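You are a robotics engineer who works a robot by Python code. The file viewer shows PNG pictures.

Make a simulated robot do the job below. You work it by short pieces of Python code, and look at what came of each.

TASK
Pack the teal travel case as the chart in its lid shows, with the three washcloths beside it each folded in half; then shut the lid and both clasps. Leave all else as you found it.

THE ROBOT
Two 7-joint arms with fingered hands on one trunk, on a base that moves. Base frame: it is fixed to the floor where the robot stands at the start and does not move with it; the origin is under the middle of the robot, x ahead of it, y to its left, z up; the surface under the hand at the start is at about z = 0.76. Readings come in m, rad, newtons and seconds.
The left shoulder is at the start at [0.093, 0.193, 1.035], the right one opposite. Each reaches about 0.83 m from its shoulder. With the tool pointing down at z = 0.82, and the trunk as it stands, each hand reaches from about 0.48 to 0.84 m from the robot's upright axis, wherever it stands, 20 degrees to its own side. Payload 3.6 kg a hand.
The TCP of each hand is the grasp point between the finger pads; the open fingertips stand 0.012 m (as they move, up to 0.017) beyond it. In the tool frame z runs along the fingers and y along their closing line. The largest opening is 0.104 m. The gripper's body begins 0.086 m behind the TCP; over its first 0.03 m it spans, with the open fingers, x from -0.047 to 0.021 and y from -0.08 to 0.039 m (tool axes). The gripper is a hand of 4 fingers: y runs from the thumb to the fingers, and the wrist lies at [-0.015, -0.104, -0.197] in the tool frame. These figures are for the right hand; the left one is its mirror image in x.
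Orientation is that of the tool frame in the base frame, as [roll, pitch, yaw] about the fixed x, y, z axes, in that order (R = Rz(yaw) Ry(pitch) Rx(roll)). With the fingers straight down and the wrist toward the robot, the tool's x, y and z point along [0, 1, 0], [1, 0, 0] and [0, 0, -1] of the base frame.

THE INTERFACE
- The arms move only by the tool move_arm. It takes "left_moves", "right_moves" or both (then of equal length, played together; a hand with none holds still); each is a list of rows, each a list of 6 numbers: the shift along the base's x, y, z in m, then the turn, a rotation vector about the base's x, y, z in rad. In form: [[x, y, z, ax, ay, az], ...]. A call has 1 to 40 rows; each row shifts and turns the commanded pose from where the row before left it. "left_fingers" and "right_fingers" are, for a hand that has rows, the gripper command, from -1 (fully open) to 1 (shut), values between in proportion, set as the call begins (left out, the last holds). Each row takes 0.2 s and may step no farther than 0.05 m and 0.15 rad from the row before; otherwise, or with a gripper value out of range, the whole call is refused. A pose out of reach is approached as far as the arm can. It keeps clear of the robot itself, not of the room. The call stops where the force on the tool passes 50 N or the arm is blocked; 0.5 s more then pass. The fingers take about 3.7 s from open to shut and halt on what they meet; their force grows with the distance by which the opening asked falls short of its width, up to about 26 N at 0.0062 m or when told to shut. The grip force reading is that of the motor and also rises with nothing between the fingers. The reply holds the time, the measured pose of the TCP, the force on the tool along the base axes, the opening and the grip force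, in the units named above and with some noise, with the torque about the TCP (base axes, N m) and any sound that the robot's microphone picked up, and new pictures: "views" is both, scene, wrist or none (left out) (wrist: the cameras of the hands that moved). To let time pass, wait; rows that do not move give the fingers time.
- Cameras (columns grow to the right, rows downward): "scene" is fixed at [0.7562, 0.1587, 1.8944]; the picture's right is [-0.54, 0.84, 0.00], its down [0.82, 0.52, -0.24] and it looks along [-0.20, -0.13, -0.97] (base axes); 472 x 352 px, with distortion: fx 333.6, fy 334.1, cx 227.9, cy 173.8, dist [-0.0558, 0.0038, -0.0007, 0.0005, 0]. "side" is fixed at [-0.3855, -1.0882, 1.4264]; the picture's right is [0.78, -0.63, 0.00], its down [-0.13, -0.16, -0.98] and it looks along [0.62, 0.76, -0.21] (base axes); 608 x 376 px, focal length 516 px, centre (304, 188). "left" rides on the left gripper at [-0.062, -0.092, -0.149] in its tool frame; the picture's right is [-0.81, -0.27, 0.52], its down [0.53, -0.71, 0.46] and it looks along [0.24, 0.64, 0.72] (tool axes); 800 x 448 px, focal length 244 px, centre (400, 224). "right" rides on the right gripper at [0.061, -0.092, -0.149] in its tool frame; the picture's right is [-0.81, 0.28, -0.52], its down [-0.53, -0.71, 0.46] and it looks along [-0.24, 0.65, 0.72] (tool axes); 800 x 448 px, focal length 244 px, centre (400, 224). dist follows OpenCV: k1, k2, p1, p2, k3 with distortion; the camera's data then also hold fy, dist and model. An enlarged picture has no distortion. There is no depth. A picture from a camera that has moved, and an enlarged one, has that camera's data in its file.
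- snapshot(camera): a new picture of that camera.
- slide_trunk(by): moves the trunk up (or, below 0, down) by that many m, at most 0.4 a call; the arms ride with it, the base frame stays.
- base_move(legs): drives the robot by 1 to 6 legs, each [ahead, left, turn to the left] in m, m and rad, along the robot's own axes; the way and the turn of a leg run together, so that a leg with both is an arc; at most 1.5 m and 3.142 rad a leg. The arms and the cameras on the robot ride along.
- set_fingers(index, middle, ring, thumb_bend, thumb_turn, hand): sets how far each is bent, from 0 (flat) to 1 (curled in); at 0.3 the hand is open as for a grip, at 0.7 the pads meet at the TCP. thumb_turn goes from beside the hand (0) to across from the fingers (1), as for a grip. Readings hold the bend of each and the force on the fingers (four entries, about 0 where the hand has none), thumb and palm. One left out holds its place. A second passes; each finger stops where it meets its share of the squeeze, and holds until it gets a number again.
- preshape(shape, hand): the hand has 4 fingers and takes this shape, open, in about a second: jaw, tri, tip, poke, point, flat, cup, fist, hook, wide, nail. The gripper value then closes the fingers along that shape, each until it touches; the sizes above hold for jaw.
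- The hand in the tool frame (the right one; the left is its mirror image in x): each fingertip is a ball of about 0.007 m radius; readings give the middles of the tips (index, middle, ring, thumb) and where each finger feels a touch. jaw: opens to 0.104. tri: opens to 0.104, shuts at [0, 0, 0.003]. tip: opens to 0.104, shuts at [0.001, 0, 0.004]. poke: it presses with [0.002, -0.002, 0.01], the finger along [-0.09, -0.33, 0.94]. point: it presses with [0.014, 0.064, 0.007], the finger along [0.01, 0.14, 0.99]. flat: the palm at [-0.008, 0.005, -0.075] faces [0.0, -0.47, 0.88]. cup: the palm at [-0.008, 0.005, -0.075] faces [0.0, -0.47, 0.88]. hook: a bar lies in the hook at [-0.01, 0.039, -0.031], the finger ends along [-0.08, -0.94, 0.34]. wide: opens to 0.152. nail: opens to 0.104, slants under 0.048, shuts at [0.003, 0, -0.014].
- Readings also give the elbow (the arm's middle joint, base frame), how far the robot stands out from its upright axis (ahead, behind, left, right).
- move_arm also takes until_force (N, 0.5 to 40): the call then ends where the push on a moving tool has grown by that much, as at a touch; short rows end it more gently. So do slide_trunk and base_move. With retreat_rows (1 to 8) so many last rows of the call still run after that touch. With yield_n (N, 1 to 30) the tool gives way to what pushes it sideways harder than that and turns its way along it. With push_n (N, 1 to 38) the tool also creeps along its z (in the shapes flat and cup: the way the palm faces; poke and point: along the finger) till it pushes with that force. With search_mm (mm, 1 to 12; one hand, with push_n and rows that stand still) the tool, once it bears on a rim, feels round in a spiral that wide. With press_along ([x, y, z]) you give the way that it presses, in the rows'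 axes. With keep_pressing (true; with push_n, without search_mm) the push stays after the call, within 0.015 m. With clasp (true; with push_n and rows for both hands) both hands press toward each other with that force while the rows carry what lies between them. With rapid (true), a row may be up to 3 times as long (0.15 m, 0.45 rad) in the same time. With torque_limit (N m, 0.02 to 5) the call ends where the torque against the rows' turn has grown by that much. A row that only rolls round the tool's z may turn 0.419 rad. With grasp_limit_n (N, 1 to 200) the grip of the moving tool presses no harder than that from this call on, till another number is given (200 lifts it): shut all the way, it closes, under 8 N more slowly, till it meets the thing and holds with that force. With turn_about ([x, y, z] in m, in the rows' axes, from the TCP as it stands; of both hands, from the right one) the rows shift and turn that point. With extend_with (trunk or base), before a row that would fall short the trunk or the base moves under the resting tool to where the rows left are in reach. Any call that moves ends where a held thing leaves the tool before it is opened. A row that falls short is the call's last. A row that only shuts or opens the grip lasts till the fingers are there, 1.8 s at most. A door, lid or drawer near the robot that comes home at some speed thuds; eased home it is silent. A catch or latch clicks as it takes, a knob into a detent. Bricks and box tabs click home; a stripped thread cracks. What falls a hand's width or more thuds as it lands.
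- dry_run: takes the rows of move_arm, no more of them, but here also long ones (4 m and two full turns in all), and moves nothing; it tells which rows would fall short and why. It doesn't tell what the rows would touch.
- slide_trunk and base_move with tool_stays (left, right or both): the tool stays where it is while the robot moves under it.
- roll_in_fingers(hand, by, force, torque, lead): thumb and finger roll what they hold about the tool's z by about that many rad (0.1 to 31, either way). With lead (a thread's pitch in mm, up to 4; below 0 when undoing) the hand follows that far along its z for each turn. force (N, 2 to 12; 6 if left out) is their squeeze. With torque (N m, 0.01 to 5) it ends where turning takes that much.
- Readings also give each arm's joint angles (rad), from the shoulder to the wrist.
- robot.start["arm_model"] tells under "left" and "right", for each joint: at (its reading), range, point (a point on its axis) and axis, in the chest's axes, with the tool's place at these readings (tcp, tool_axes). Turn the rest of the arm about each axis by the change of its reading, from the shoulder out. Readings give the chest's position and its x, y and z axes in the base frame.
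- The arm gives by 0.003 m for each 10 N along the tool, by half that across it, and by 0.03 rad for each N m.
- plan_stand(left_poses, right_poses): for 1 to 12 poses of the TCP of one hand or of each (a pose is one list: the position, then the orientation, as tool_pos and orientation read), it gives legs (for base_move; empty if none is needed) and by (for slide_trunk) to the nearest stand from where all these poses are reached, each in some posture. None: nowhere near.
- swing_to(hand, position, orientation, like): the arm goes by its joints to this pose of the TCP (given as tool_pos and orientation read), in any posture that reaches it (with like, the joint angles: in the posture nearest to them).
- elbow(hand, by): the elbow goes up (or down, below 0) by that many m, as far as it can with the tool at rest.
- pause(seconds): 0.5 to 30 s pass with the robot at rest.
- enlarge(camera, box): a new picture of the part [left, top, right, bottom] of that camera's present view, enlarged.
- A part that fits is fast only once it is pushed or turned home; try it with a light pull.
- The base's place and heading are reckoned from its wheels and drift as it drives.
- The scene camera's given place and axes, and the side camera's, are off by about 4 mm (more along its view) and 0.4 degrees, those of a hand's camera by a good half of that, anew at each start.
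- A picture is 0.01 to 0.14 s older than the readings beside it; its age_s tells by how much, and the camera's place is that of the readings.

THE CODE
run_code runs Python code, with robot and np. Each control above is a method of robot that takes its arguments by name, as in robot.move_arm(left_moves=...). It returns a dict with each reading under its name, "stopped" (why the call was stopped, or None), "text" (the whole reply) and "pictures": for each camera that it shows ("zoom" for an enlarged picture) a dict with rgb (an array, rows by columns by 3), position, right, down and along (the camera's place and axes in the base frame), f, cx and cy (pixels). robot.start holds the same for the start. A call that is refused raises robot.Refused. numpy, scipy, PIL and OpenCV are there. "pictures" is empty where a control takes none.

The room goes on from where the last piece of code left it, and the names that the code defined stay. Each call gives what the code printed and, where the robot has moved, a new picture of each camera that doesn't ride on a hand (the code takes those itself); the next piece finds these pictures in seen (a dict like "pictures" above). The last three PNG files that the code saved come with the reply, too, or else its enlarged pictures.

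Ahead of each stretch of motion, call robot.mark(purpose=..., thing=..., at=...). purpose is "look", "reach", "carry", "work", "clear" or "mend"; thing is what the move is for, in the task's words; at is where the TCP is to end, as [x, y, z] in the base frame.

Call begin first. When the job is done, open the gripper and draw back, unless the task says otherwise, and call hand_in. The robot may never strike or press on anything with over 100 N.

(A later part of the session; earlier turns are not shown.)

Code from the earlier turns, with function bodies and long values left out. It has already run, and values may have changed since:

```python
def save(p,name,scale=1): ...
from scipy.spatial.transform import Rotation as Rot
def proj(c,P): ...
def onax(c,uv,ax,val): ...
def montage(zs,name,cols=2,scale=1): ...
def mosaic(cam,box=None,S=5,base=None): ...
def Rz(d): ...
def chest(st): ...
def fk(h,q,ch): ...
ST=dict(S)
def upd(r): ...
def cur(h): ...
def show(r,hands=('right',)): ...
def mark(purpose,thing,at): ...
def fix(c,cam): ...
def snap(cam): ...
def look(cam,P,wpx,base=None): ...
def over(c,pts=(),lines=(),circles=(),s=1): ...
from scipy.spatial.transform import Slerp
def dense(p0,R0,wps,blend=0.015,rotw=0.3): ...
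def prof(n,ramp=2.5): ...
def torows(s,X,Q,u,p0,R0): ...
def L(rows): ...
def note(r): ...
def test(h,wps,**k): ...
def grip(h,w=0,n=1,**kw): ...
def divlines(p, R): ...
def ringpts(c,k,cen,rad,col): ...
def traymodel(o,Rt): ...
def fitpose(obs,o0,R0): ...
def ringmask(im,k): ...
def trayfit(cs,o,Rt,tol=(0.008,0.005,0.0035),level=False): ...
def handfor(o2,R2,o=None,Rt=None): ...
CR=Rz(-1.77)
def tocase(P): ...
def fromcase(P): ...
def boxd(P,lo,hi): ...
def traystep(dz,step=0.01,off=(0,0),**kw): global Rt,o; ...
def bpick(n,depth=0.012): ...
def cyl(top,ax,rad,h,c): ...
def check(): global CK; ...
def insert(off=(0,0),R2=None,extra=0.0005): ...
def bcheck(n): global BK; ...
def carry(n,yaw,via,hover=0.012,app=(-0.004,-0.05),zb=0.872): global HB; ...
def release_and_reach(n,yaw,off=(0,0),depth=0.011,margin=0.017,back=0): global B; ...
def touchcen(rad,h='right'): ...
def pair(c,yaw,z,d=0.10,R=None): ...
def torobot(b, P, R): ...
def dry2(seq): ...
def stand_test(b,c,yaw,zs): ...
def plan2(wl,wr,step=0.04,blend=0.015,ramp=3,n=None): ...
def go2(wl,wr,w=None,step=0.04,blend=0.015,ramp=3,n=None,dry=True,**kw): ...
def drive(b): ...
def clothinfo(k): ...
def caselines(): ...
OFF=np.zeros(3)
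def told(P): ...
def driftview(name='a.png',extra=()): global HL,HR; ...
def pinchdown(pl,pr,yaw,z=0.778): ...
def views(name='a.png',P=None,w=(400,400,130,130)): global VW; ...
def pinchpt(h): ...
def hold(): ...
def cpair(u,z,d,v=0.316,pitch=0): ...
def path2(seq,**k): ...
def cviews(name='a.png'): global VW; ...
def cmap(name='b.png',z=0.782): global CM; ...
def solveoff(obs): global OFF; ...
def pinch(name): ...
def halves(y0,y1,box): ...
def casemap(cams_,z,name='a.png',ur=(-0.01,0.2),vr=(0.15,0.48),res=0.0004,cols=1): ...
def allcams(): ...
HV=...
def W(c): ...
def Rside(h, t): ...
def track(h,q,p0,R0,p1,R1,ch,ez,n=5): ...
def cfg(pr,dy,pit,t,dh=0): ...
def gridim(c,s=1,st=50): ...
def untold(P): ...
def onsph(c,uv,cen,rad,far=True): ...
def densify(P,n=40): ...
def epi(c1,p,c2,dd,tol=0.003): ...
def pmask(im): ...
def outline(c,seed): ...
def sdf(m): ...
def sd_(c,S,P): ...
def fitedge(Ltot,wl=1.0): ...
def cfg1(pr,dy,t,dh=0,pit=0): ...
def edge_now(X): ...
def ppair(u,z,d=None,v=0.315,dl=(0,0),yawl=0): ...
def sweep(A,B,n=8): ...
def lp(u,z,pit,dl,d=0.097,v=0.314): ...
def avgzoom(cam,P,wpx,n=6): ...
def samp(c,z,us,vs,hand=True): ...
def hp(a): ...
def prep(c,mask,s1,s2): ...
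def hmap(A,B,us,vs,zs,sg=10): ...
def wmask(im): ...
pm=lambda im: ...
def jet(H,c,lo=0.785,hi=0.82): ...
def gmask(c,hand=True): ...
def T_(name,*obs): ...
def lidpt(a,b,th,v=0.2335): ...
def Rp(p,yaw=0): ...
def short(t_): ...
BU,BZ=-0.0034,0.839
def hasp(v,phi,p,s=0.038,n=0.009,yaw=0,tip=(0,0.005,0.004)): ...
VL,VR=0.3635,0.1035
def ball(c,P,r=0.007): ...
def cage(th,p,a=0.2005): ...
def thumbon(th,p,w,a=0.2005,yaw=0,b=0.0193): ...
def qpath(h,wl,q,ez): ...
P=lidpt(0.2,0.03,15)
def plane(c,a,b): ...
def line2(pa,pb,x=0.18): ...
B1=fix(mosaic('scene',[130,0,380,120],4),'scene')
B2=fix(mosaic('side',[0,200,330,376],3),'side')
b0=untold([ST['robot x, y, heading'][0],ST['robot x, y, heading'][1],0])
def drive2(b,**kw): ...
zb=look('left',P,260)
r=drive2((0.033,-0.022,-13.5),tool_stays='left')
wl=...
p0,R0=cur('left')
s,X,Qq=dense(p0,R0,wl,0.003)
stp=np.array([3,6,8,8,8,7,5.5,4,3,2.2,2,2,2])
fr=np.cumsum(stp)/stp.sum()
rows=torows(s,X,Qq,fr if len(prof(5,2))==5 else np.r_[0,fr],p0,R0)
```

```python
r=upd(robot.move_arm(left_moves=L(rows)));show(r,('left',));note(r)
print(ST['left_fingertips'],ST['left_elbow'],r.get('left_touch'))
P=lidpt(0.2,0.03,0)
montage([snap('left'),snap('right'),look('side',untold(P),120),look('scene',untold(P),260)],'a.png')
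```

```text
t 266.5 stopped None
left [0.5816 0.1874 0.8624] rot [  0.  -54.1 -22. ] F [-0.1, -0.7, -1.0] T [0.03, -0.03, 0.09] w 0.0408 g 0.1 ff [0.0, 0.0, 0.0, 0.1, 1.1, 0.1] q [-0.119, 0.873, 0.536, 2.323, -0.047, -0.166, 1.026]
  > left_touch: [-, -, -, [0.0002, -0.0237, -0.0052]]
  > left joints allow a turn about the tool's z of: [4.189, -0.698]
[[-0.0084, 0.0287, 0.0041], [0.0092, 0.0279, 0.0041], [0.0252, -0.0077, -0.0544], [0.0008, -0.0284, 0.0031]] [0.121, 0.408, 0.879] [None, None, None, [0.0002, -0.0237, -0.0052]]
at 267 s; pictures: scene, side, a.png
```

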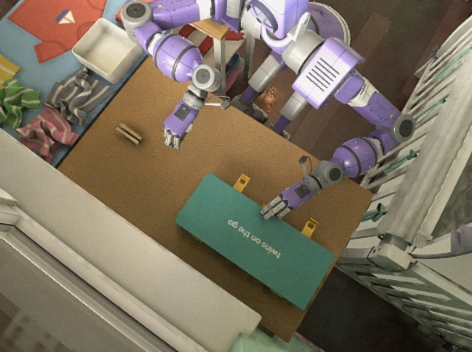

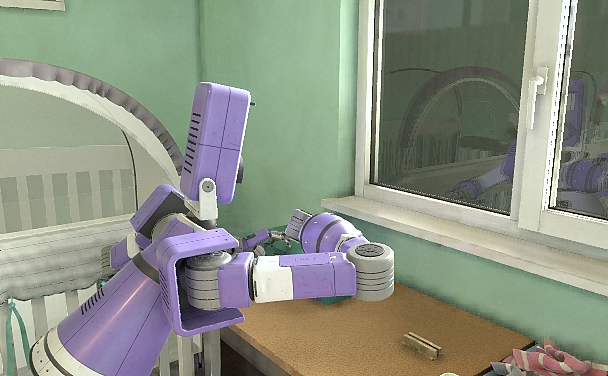

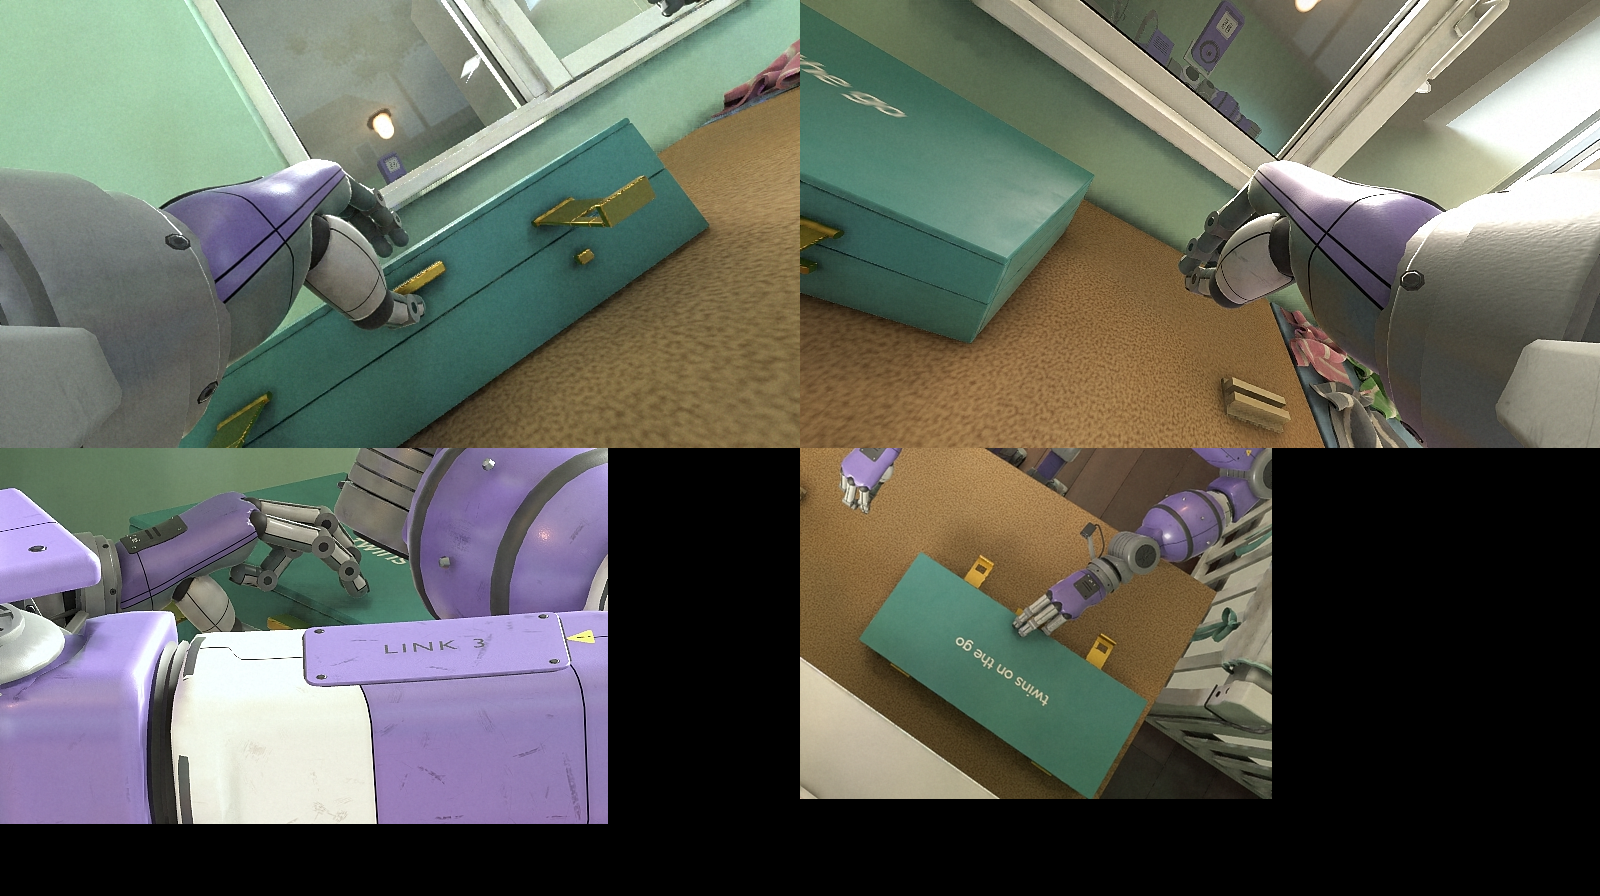

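```python
def haspmodel(v,phi):
    f=np.radians(phi);pt=lambda s,dv,n=0.0:fromcase([BU-s*np.sin(f)-n*np.cos(f),v+dv,BZ-s*np.cos(f)+n*np.sin(f)])
    return [np.array([pt(0,-.016),pt(.058,-.016),pt(.058,.016),pt(0,.016),pt(0,-.016)]),np.array([pt(.058,-.016),pt(.058,-.016,.011),pt(.058,.016,.011),pt(.058,.016)]),np.array([pt(.033,-.009),pt(.046,-.009),pt(.046,.009),pt(.033,.009),pt(.033,-.009)])]
def stud(v): return np.array([fromcase([-0.0052,v+a,z]) for a,z in ((-.0055,.7976),(.0055,.7976),(.0055,.8046),(-.0055,.8046),(-.0055,.7976))])
lidtop=np.array([fromcase([u,v,0.87]) for u,v in ((0,0),(0.188,0),(0.188,0.468),(0,0.468),(0,0))]);seam=np.array([fromcase([u,v,0.8205]) for u,v in ((0.188,0),(0,0),(0,0.468))])
def hviews(phR=79,phL=79,name='a.png'):
    global HV
    ML=haspmodel(VL,phL)+[stud(VL)];MR=haspmodel(VR,phR)+[stud(VR)];al=ML+MR+[lidtop,seam]
    a=look('left',told(fromcase([-0.02,VR,0.825])),220);b=look('left',told(fromcase([-0.02,VL,0.825])),220);c_=look('right',told(fromcase([-0.02,VR,0.825])),260)
    d=look('scene',fromcase([-0.02,VR,0.83]),78);e=look('scene',fromcase([-0.02,VL,0.83]),78);HV=[a,b,c_,d,e]
    montage([gridim(dict(rgb=over(z,lines=[told(l) for l in al]))) for z in (a,b,c_)]+[np.concatenate([over(z,lines=al)[:,40:440] for z in (d,e)],1)],name)
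hviews()
```

```text
at 267 s; pictures: a.png
```

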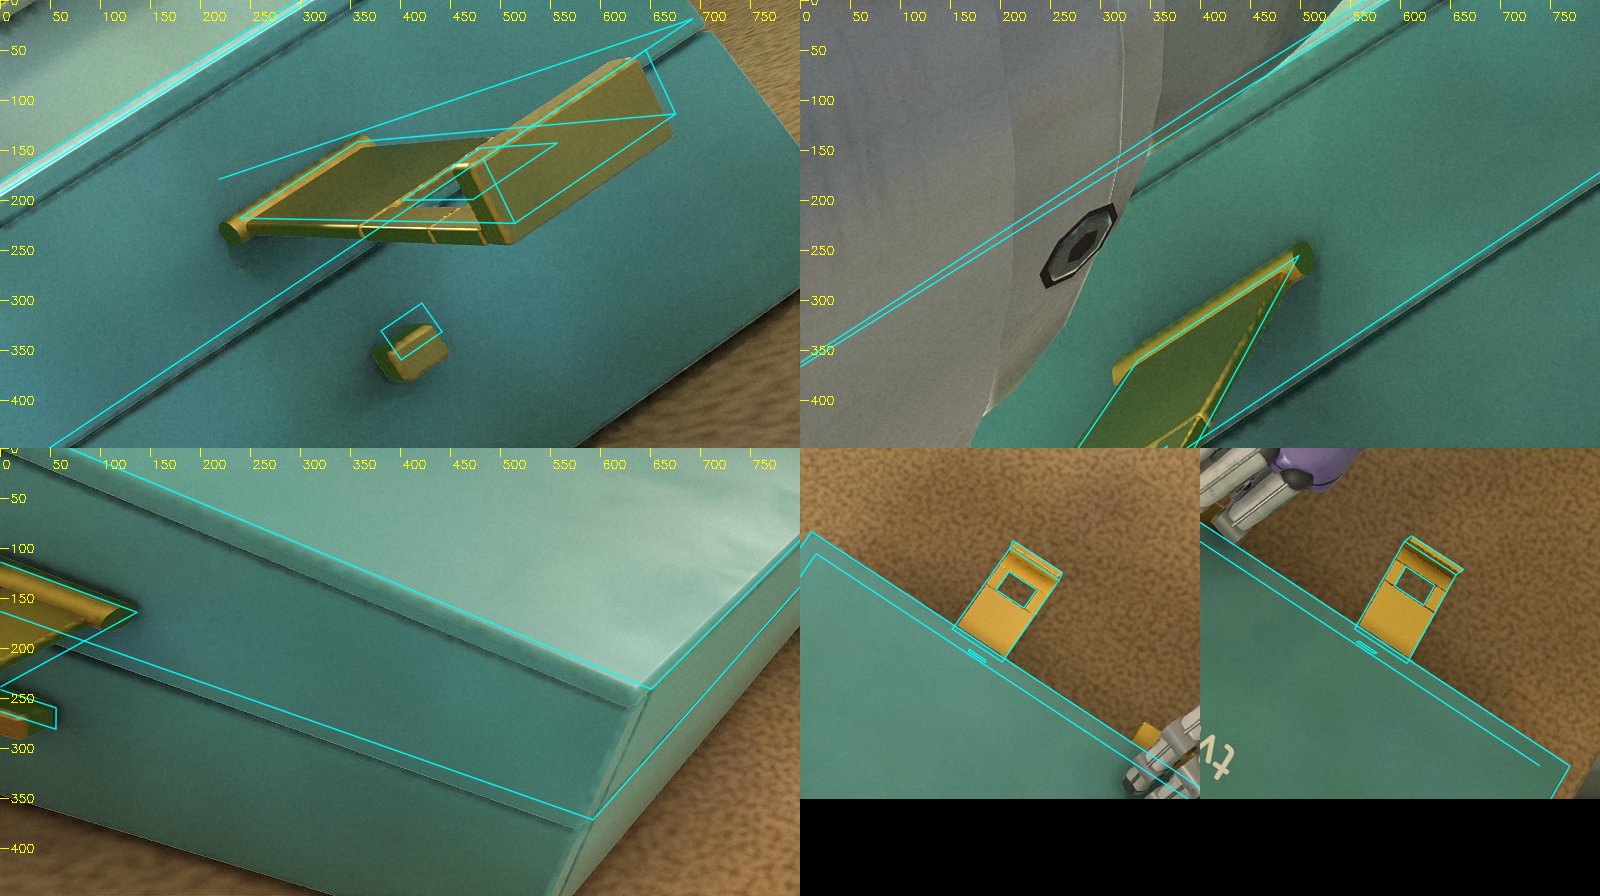

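```python
OFF=OFF+np.array([0,0.002,0]);CHn=chest(ST)
def simik(h,q,poses,ch,sub=4):
    q=np.array(q,float);out=[];p0,R0=fk(h,q,ch)[:2]
    for p1,R1 in poses:
        sl=Slerp([0,1],Rot.from_matrix([R0,R1]));n=max(sub,int(np.linalg.norm(p1-p0)/0.004))
        for t in np.linspace(0,1,n+1)[1:]:
            for it in range(2):
                pp,RR,pts,axs=fk(h,q,ch);J=np.r_[np.cross(axs,pp-pts).T,axs.T]
                e=np.r_[p0+(p1-p0)*t-pp,Rot.from_matrix(sl(t).as_matrix()@RR.T).as_rotvec()]
                q=q+J.T@np.linalg.solve(J@J.T+1e-6*np.eye(6),e)
        p0,R0=p1,R1;out.append((q.copy(),fk(h,q,ch)[2]))
    return out
# check against the last move
qa=[-0.367,1.129,0.869,2.311,0.157,-0.154,1.127]
o=simik('left',qa,[cur('left')],CHn);print('check',np.round(o[-1][0],2),np.round(o[-1][1][3],3),'real',ST['left_joint angles'],ST['left_elbow'])
pl4,Rl4=cur('left');outp=(pl4+Rz(-2)@np.array([-0.02,0.008,-0.001]),Rl4)
TH=lambda w:(0,-(w/2+0.0086),0.003)
for nm,p,tip,s in (('fingers',52,(0,0.005,0.004),0.04),('thumb',48,TH(0.095),0.043)):
    for h,v in (('left',VL),('right',VR)):
        ps=[hasp(v,f,p,s=s,n=n,tip=tip,yaw=0) for f,n in ((79,0.035),(79,0.012),(50,0.011),(25,0.01),(0,0.009))]
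        o=simik(h,ST[h+'_joint angles'],([outp] if h=='left' else [])+ps,CHn)
        for q,pts in (o[-4],o[-1]): print(nm,h,np.round(q,2),'elbow',np.round(pts[3],3),'wrist',np.round(pts[5],3))
```

```text
check [-0.12  0.87  0.54  2.32 -0.06 -0.17  1.04] [0.121 0.408 0.88 ] real [-0.119, 0.873, 0.536, 2.323, -0.047, -0.166, 1.026] [0.121, 0.408, 0.879]
fingers left [-0.35  0.59  0.82  2.31 -0.06 -0.15  1.01] elbow [0.025 0.371 0.879] wrist [0.314 0.348 0.881]
fingers left [-0.16  0.59  0.65  2.15 -0.13 -0.11  0.96] elbow [0.057 0.361 0.843] wrist [0.346 0.347 0.837]
fingers right [ 2.03 -0.24 -1.99  1.89 -0.14 -1.98  1.9 ] elbow [ 0.385 -0.204  0.972] wrist [0.304 0.058 0.881]
fingers right [ 1.97 -0.24 -2.06  1.72 -0.18 -1.84  1.98] elbow [ 0.38  -0.205  0.953] wrist [0.337 0.057 0.837]
thumb left [-0.43  0.85  0.97  2.32  0.1  -0.36  1.1 ] elbow [0.076 0.42  0.929] wrist [0.356 0.347 0.941]
thumb left [-0.19  0.86  0.7   2.17 -0.03 -0.32  1.09] elbow [0.109 0.412 0.89 ] wrist [0.391 0.345 0.894]
thumb right [ 2.14 -0.19 -1.83  1.86  0.02 -1.84  1.83] elbow [ 0.391 -0.221  1.008] wrist [0.346 0.057 0.941]
thumb right [ 2.07 -0.19 -1.92  1.69 -0.04 -1.7   1.89] elbow [ 0.388 -0.219  0.985] wrist [0.382 0.056 0.894]
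at 267 s; pictures: none, as the robot has not moved
```

```python
TIP=(0,0.005,0.004)
hovL=hasp(VL,79,41,s=0.031,n=0.036,tip=TIP,yaw=-3);hovR=hasp(VR,79,41,s=0.031,n=0.036,tip=TIP,yaw=8)
Rc=Rz(-1.77+OFF[2])
A_=(pl4+Rc@np.array([-0.024,0.003,-0.001]),Rl4);B_=(pl4+Rc@np.array([-0.036,0.028,0.016]),Rp(51,-17))
pr4,Rr4=cur('right');midR=(told(fromcase([-0.03,-0.05,0.918])),Rp(31,0))
C_=(told(fromcase([-0.038,0.31,0.888])),Rp(45,-9))
print(dry2([(A_,(pr4,Rr4)),(B_,midR),(C_,hovR),(hovL,hovR)]+[(hasp(VL,f,p,s=s,n=n,tip=TIP),hasp(VR,f,p,s=s,n=n,tip=TIP,yaw=y)) for f,p,s,n,y in ((60,44,0.031,0.009,7),(35,49,0.032,0.009,4),(0,52,0.037,0.009,0))]))
for h,ps in (('left',[A_,B_,C_,hovL]),('right',[midR,hovR])):
    for q,pts in simik(h,ST[h+'_joint angles'],ps,CHn): print(h,np.round(q,2),np.round(pts[3],3),np.round(pts[5],3))
print(tocase(untold(hovL[0])),tocase(untold(pl4)))
```

```text
every row is in reach
left [-0.22  0.81  0.6   2.38 -0.05 -0.13  1.02] [0.093 0.404 0.883] [0.358 0.288 0.892]
left [-0.39  0.84  0.8   2.43  0.03 -0.19  1.06] [0.078 0.416 0.918] [0.344 0.302 0.921]
left [-0.61  0.87  1.07  2.43  0.17 -0.29  1.09] [0.066 0.428 0.963] [0.338 0.327 0.954]
left [-0.71  0.83  1.13  2.35  0.21 -0.28  1.09] [0.051 0.425 0.98 ] [0.331 0.359 0.949]
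right [ 2.21  0.36 -1.59  2.29  0.39 -1.7   1.64] [ 0.353 -0.386  1.038] [ 0.349 -0.097  1.033]
right [ 2.1  -0.09 -1.8   2.02  0.06 -1.76  1.77] [ 0.39  -0.25   0.997] [0.323 0.028 0.948]
[[-0.0471  0.3638  0.8682]] [[0.002  0.2266 0.8624]]
at 267 s; pictures: scene, side
```

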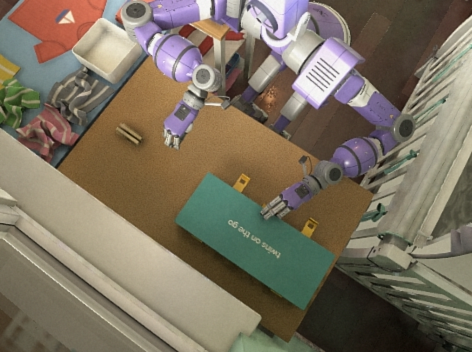

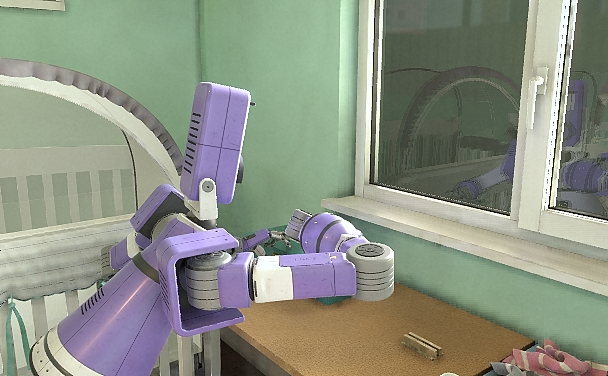

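```python
mark('clear','lid of the travel case',B_[0])
r=go2([A_,B_],[(pr4+(midR[0]-pr4)*0.6,Rp(29,-2))],n=6,blend=0.006,ramp=1.5)
mark('reach','both clasps',hovL[0])
a,b=plan2([C_,hovL],[midR,hovR],0.03,0.02,2.5,11)
r=upd(robot.move_arm(left_moves=L(a),right_moves=L(b),left_fingers=1));show(r,('left','right'));note(r)
print(ST['left_fingertips'],ST['right_fingertips'],ST['left_elbow'],ST['right_elbow'])
def hv2(phL,phR,name='a.png',w=200):
    global HV
    al=haspmodel(VL,phL)+[stud(VL)]+haspmodel(VR,phR)+[stud(VR),seam[1:]]
    PL=fromcase([-0.015,VL,0.82]);PR=fromcase([-0.015,VR,0.82])
    HV=[look('left',told(PL),w),look('right',told(PR),w),look('right',told(PL),w),look('left',told(PR),w)]
    montage([gridim(dict(rgb=over(z,lines=[told(l) for l in al]))) for z in HV],name)
hv2(79,79)
```

```text
t 268.2 stopped None
left [0.5468 0.2161 0.8778] rot [ -0.  -51.  -18.9] F [0.3, -1.0, 0.1] T [0.05, -0.02, 0.11] w 0.0424 g 0.1 ff [0.1, 0.0, 0.1, 0.0, 0.0, 0.0] q [-0.387, 0.84, 0.798, 2.433, 0.033, -0.192, 1.049]
right [ 0.5495 -0.1157  0.925 ] rot [ -0.  -28.9  -4. ] F [-0.1, 0.0, 0.0] T [-0.01, -0.01, 0.01] w 0.0 g 2.7 ff [0.0, 0.1, 0.0, 0.0, 0.1, 0.1] q [2.217, 0.436, -1.539, 2.272, 0.456, -1.667, 1.592]
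  > left joints allow a turn about the tool's z of: [3.84, -0.175]
  > right joints allow a turn about the tool's z of: [1.396, -4.538]
elbows [0.079, 0.416, 0.916] [0.341, -0.406, 1.04]
t 270.9 stopped None
left [0.5368 0.3266 0.8681] rot [  0.3 -41.   -5.1] F [0.3, -1.2, 0.4] T [0.09, 0.05, 0.16] w 0.0 g 3.0 ff [0.0, 0.0, 0.0, 0.0, 0.0, 0.0] q [-0.703, 0.829, 1.126, 2.353, 0.229, -0.274, 1.07]
right [0.5284 0.0652 0.8682] rot [  0.1 -40.9   6.2] F [0.0, 0.0, -0.1] T [-0.01, -0.02, 0.01] w 0.0 g 3.0 ff [0.0, 0.0, 0.0, 0.1, 0.0, 0.0] q [1.986, -0.073, -1.728, 2.023, -0.033, -1.759, 1.646]
  > left joints allow a turn about the tool's z of: [4.538, -0.524]
  > right joints allow a turn about the tool's z of: [0.349, -1.745]
[[-0.0093, 0.0024, 0.0038], [0.0083, 0.0024, 0.0039], [0.0253, -0.0069, -0.0602], [0.0004, -0.0062, 0.0036]] [[0.0091, 0.0035, 0.0042], [-0.0085, 0.0024, 0.0029], [-0.0247, -0.0054, -0.0612], [0.0003, -0.0048, 0.0019]] [0.05, 0.424, 0.978] [0.383, -0.255, 0.965]
at 271 s; pictures: scene, side, a.png
```

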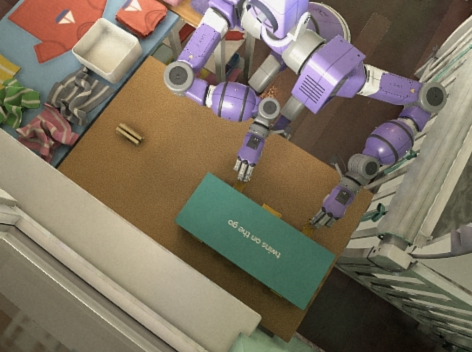

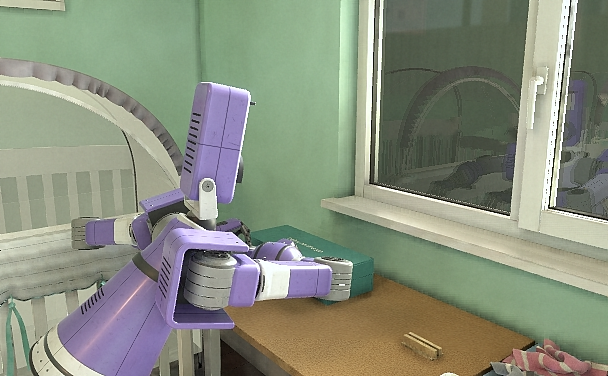

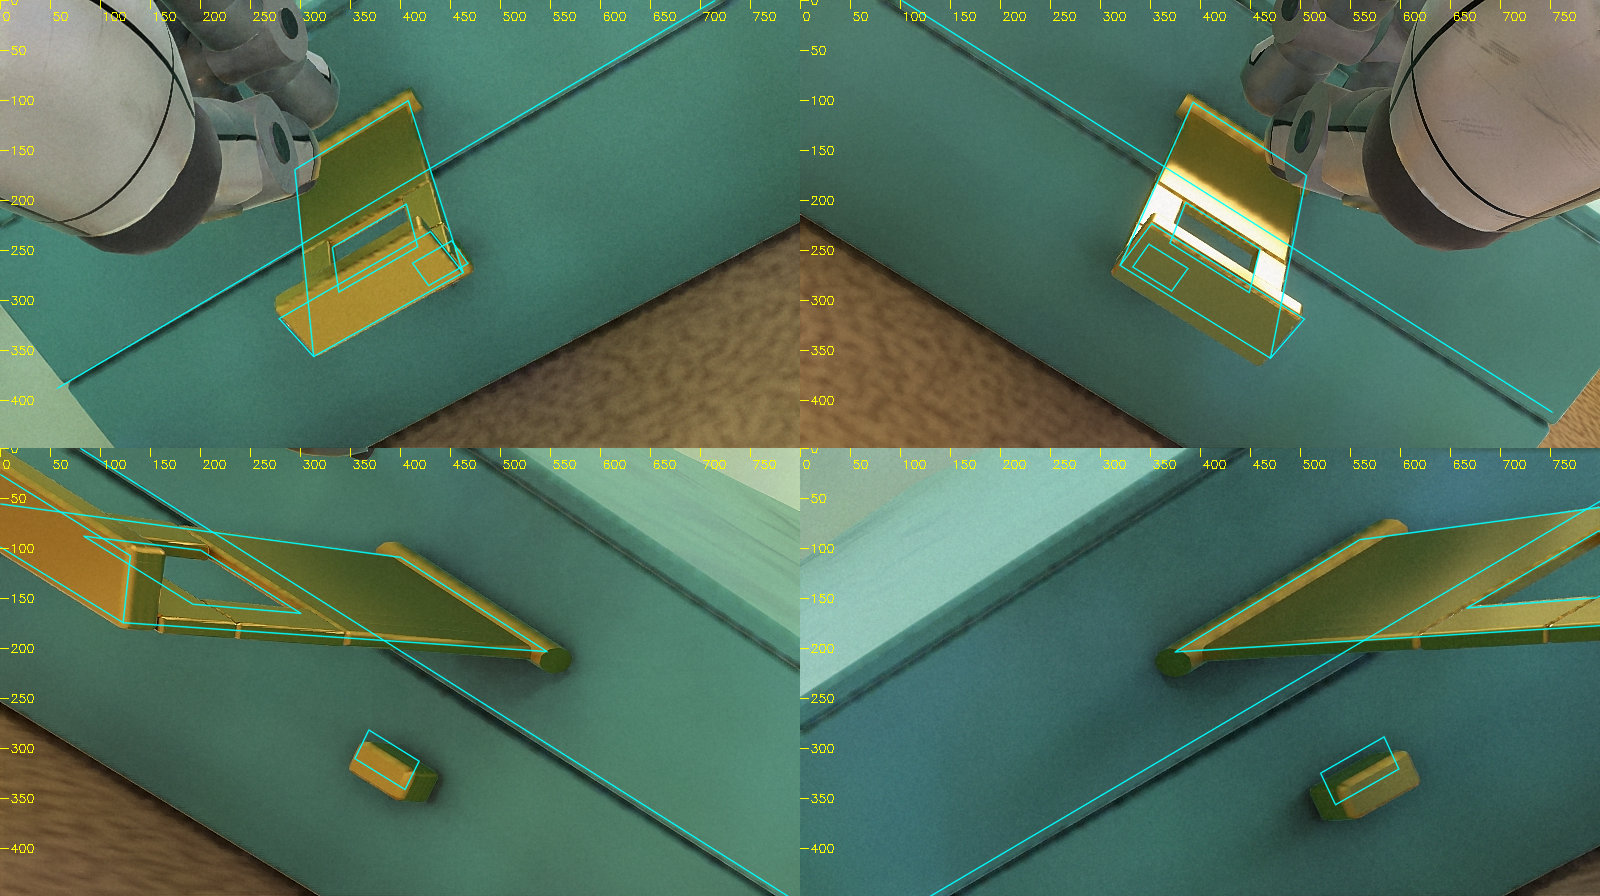

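```python
def incase(c):
    c2=W(c);c3=dict(c2);c3['position']=tocase(c2['position'])[0]
    for k in('right','down','along'): c3[k]=CR.T@c2[k]
    return c3
for nm,c_,foot,outer,bar in (('left stud',HV[2],[(437,329),(431,353)],[(411,323),(404,352)],(557,211)),('right stud',HV[3],[(511,342),(520,372)],[(538,339),(548,372)],(373,215))):
    k=incase(c_);print(nm,'camera',np.round(k['position'],3))
    for f_,o_ in zip(foot,outer):
        Pf=onax(k,f_,0,0.0);Po=onax(k,o_,1,Pf[1]);print('  foot',np.round(Pf,4),'outer',np.round(Po,4))
    print('  barrel end',np.round(onax(k,bar,0,-0.0034),4))
print(np.round(tocase(untold(T_('x',(dict(HV[0],cam='left'),(412,100)),(dict(HV[2],cam='right'),(557,211))))),3)*0)
```

```text
left stud camera [-0.221  0.142  0.92 ]
  foot [0.     0.3587 0.8009] outer [-0.005   0.3587  0.8017]
  foot [0.     0.3577 0.7955] outer [-0.0048  0.3577  0.7953]
  barrel end [-0.0034  0.3452  0.8388]
right stud camera [-0.219  0.311  0.919]
  foot [0.     0.1066 0.7998] outer [-0.0042  0.1066  0.7999]
  foot [0.     0.1073 0.7935] outer [-0.0042  0.1073  0.7931]
  barrel end [-0.0034  0.1205  0.8374]
x [-0.0015  0.347   0.838 ] [0.0001 0.0001]
[[-0.  0.  0.]]
at 271 s; pictures: none, as the robot has not moved
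```

```python
TIP=(0,0.0027,0.0038);BZ=0.8383
prm=[(79,43,0.031,0.014,6),(65,45,0.031,0.009,5),(50,47.5,0.031,0.009,4),(35,50,0.032,0.009,2.5),(21,51.5,0.034,0.009,1),(9,52,0.0355,0.009,0)]
seq=[(hasp(VL,f,p,s=s,n=n,tip=TIP,yaw=-y*0.4),hasp(VR,f,p,s=s,n=n,tip=TIP,yaw=y)) for f,p,s,n,y in prm]
mark('work','both clasps',hasp(VL,0,52,s=0.036,tip=TIP)[0])
r=path2(seq,step=0.007,blend=0.003,ramp=2,until_force=8)
print(r['text'][:300] if r['stopped'] else '',ST['left_elbow'],ST['right_elbow'],r.get('left_touch'),r.get('right_touch'))
hv2(9,9)
```

```text
t 274.6 stopped None
left [0.5612 0.3254 0.8053] rot [ -0.3 -52.   -1.7] F [-0.2, -0.9, 0.0] T [0.03, -0.02, 0.12] w 0.0 g 2.8 ff [0.1, 0.1, 0.0, 0.0, 0.1, 0.0] q [-0.187, 0.592, 0.675, 2.178, -0.091, -0.119, 0.948]
right [0.5526 0.0643 0.8048] rot [  0. -52.  -2.] F [-0.6, 0.0, -0.1] T [-0.02, -0.01, 0.01] w 0.0 g 3.1 ff [0.0, 0.1, 0.1, 0.0, 0.1, 0.0] q [1.51, -0.096, -1.676, 1.747, -0.672, -1.646, 1.48]
  > left joints allow a turn about the tool's z of: [4.538, -1.396]
  > right joints allow a turn about the tool's z of: [0.873, -2.269]
elbows [0.053, 0.363, 0.848] [0.321, -0.232, 0.836]
 [0.053, 0.363, 0.848] [0.321, -0.232, 0.836] None None
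at 275 s; pictures: scene, side, a.png
```

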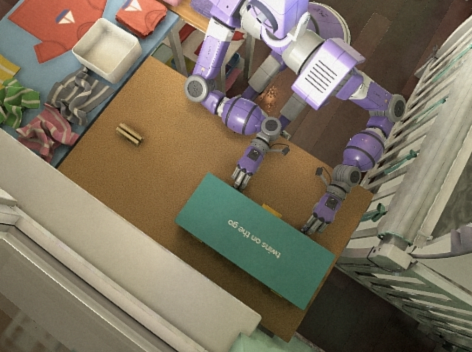

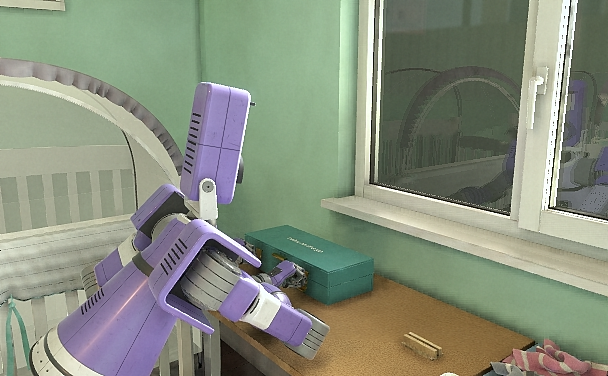

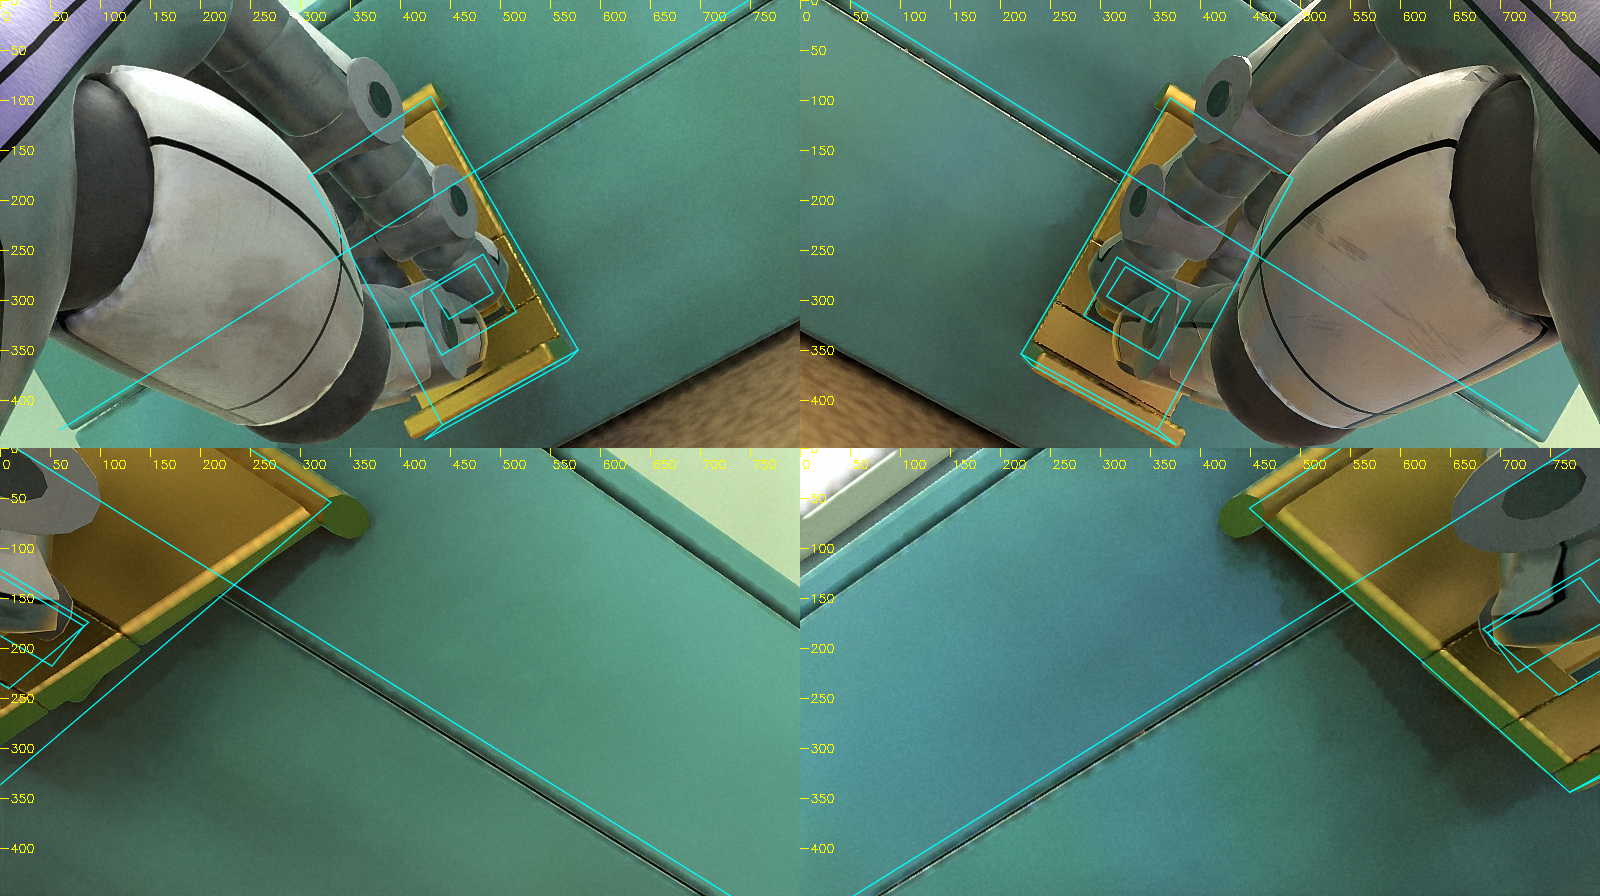

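```python
CHn=chest(ST);q=np.array(ST['right_joint angles']);_,_,pts,axs=fk('right',q,CHn);ax=axs[3]
low=pts[3][2]-0.055*abs(ax[2])-0.047*np.sqrt(1-ax[2]**2);print(np.round(pts,3),np.round(ax,2),'lowest',low)
el=untold(ST['right_elbow']);z=look('side',el-[0,0,0.03],110)
print(seq[-1][1][0],cur('right')[0],seq[-1][0][0],cur('left')[0])
PL=fromcase([-0.012,VL,0.805]);PR=fromcase([-0.012,VR,0.805])
a=look('right',told(PL),260);b=look('left',told(PR),260)
montage([over(z,pts=[[el[0],el[1],0.76]]),look('side',PR,60),a,b],'a.png')
```

```text
[[ 0.095 -0.168  1.035]
 [ 0.079 -0.234  1.035]
 [ 0.151 -0.242  0.975]
 [ 0.321 -0.232  0.836]
 [ 0.34  -0.138  0.826]
 [ 0.332  0.057  0.844]
 [ 0.387  0.055  0.843]] [ 0.63 -0.05  0.77] lowest 0.7637972257027887
[0.5531 0.0651 0.8049] [0.5526 0.0643 0.8048] [0.5615 0.325  0.8049] [0.5612 0.3254 0.8053]
at 275 s; pictures: a.png
```

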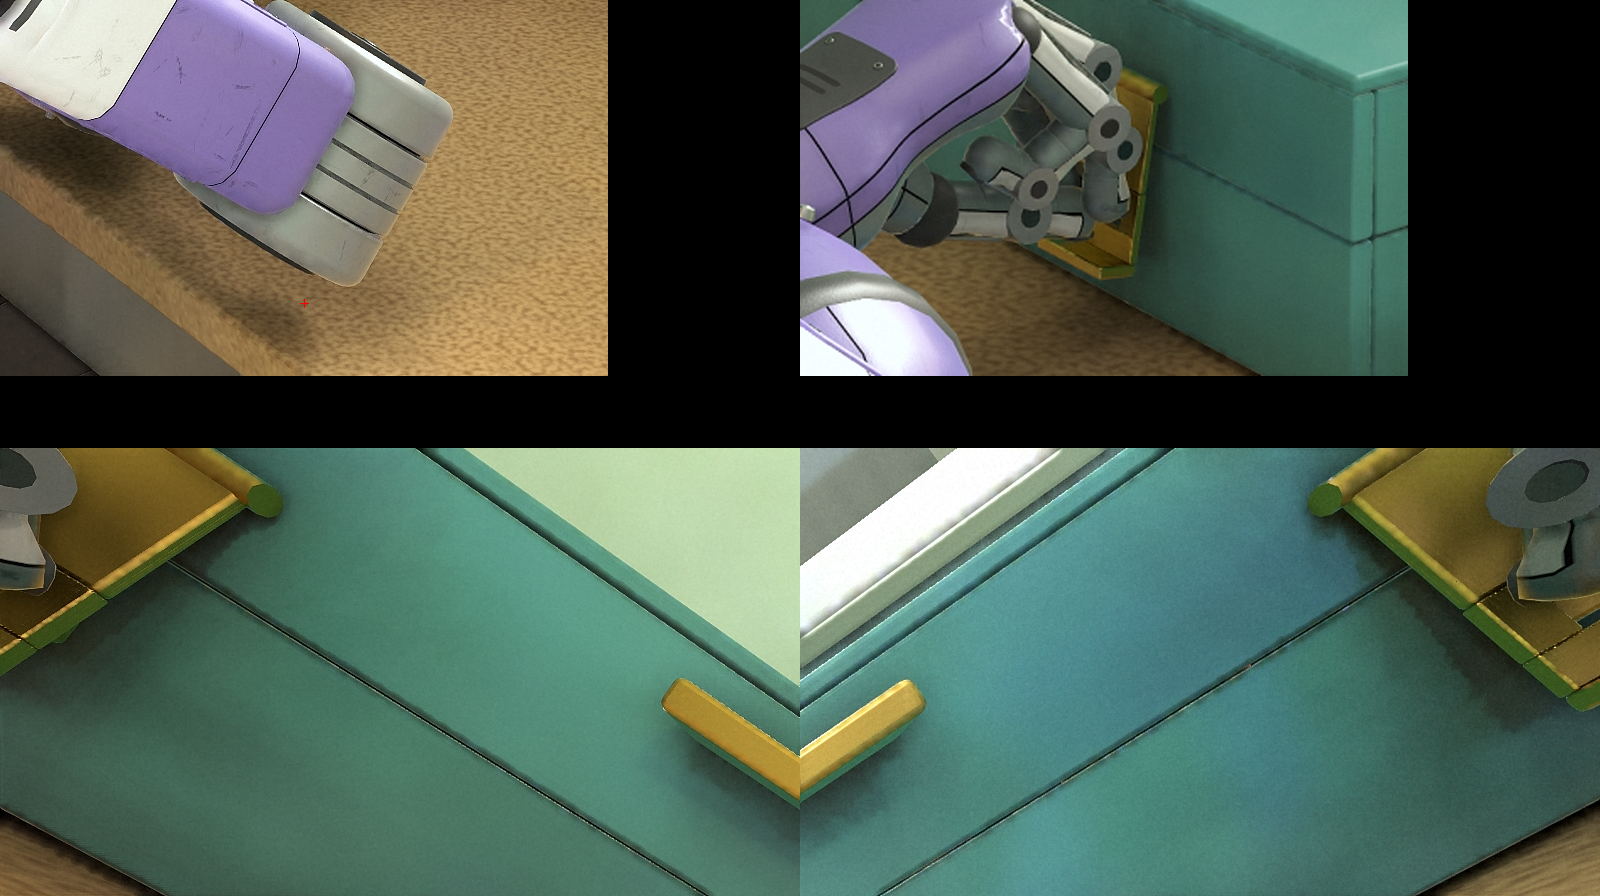

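```python
mark('mend','right clasp',cur('right')[0])
r=upd(robot.elbow(hand='right',by=0.15));show(r,('right',));note(r);print(ST['right_elbow'])
e=Rz(-1.77+OFF[2])@np.array([1.,0,-0.05])
print(robot.dry_run(right_moves=L([list(e*0.0015)+[0,0,0]]*6))['text'][:60])
if ST['right_elbow'][2]>0.93:
    mark('work','right clasp',cur('right')[0]+e*0.006)
    r=upd(robot.move_arm(right_moves=L([list(e*0.0015)+[0,0,0]]*6),until_force=9));show(r,('right',));note(r)
    print(r['text'][:1500]);print(ST['right_elbow'],ST['right_fingertips'])
z1=look('side',PR,60);z2=look('left',told(PR),260);z3=look('right',told(PR),200)
montage([z1,over(z2,lines=[told(l) for l in haspmodel(VR,0)+[seam[1:]]]),over(z3,lines=[told(l) for l in haspmodel(VR,0)+[seam[1:]]])],'a.png')
```

```text
t 276.0 stopped None
right [0.5528 0.0651 0.8043] rot [  0.3 -52.4  -2.1] F [0.0, -0.1, 0.0] T [-0.01, -0.01, 0.01] w 0.0 g 2.2 ff [0.0, 0.0, 0.1, 0.0, 0.0, 0.0] q [2.061, -0.288, -2.122, 1.74, -0.066, -1.874, 2.077]
[0.384, -0.192, 0.98]
every row is in reach
right fingertips at the last pose, as 
t 277.7 stopped None
right [0.5589 0.0654 0.8051] rot [  0.2 -52.4  -2.1] F [-6.9, -0.2, 1.1] T [-0.03, -0.13, -0.06] w 0.0 g 2.8 ff [0.0, 6.4, 0.1, 0.0, 0.0, 0.0] q [1.939, -0.22, -2.019, 1.723, -0.223, -1.833, 1.92]
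  > right_touch: [-, [-0.0085, 0.0195, 0.0003], -, -]
  > right joints allow a turn about the tool's z of: [0.873, -2.094]
clock: 277.7
left_tool_pos: [0.5608, 0.3253, 0.8059]
left_orientation: [2.232, 0.003, 1.537]
left_ft_force: [0.2, -1.1, 0.1]
left_ft_torque: [0.04, -0.01, 0.16]
left_gripper_width: 0.0
left_gripper_force: 3.4
left_shape: tri
left_bend: [0.71, 0.71, 0.99, 0.71, 1.0]
left_finger forces: [0.0, 0.1, 0.0, 0.0, 0.1, 0.1]
left_fingertips: [[-0.0093, 0.0024, 0.0038], [0.0081, 0.0024, 0.004], [0.0249, -0.0058, -0.0605], [-0.0002, -0.0056, 0.0026]]
left_joint angles: [-0.188, 0.593, 0.677, 2.18, -0.089, -0.12, 0.949]
left_elbow: [0.053, 0.364, 0.848]
right_tool_pos: [0.5589, 0.0654, 0.8051]
right_orientation: [2.227, -0.002, 1.537]
right_ft_force: [-6.9, -0.2, 1.1]
right_ft_torque: [-0.03, -0.13, -0.06]
right_gripper_width: 0.0
right_gripper_force: 2.8
right_shape: tri
right_bend: [0.71, 0.72, 0.99, 0.71, 1.0]
right_finger forces: [0.0, 6.4, 0.1, 0.0, 0.0, 0.0]
right_fingertips: [[0.0087, 0.0023, 0.0036], [-0.0093, 0.0009, 0.0025], [-0.0247, -0.0054, -0.0612], [0.0, -0.0055, 0.002]]
right_touch: [-, [-0.0085, 0.0195, 0.0003], -, -]
right_joint angles: [1.939, -0.22, -2.019, 1.723, -0.223, -1.833, 1.92]
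right_elbow: [0.378, -0.21, 0.945]
right joints allow a turn about the tool's z of: [0.873, -2.094]
trunk travel left (down, up): [-0.263, 0.273]
robot x, y, heading: [0.0332, -0.0221, -0.236]
stands out: [0.51, 0.29, 0.51, 0.26]
chest position: [0.1079, -0.0431, 1.0464]
chest axes: [[0.7853, -0.1903, -0.5891], [0.2356, 0.9719, 0.0002], [0.5725, -0.139, 0.808]]
[0.378, -0.21, 0.945] [[0.0087, 0.0023, 0.0036], [-0.0093, 0.0009, 0.0025], [-0.0247, -0.0054, -0.0612], [0.0, -0.0055, 0.002]]
at 278 s; pictures: scene, side, a.png
```

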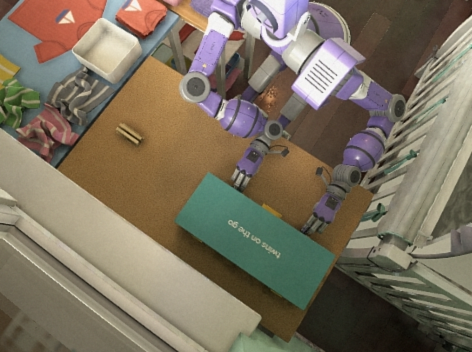

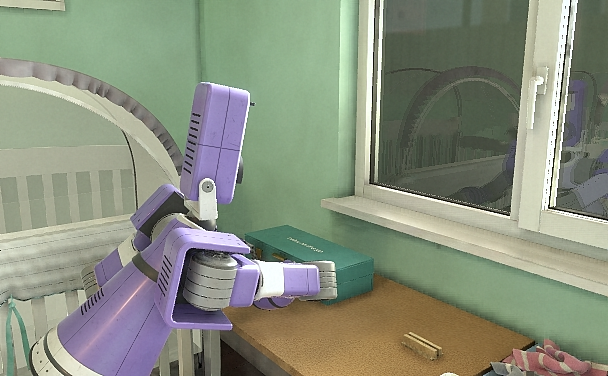

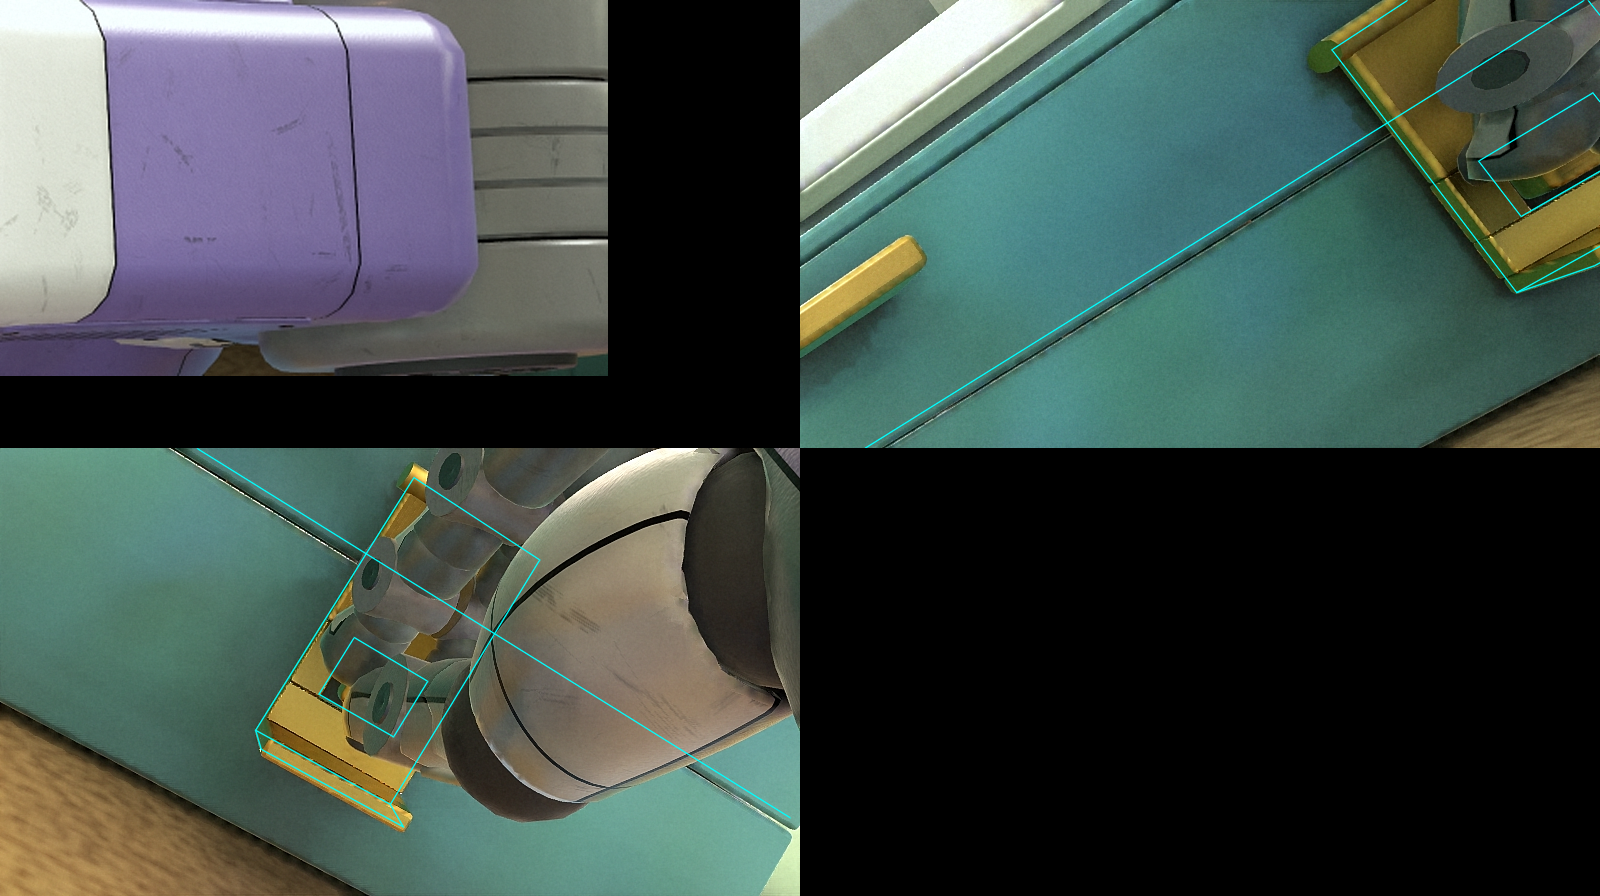

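```python
print(r['text'][1450:]); print([k for k in r.keys() if k not in ST or 'sound' in k or 'hear' in k])
zA=fix(mosaic('left',None,1.01),'left') if False else None
b=snap('left');u,v=proj(b,told(fromcase([-0.003,VR+0.016,0.81])))[0];print(u,v)
zA=fix(mosaic('left',[u-70,v-65,800,v+65],6),'left')
save(gridim(zA,1.2),'a.png',1)
```

```text
0.5725, -0.139, 0.808]]
[]
740.8935264383504 54.80242548287549
at 278 s; pictures: a.png
```

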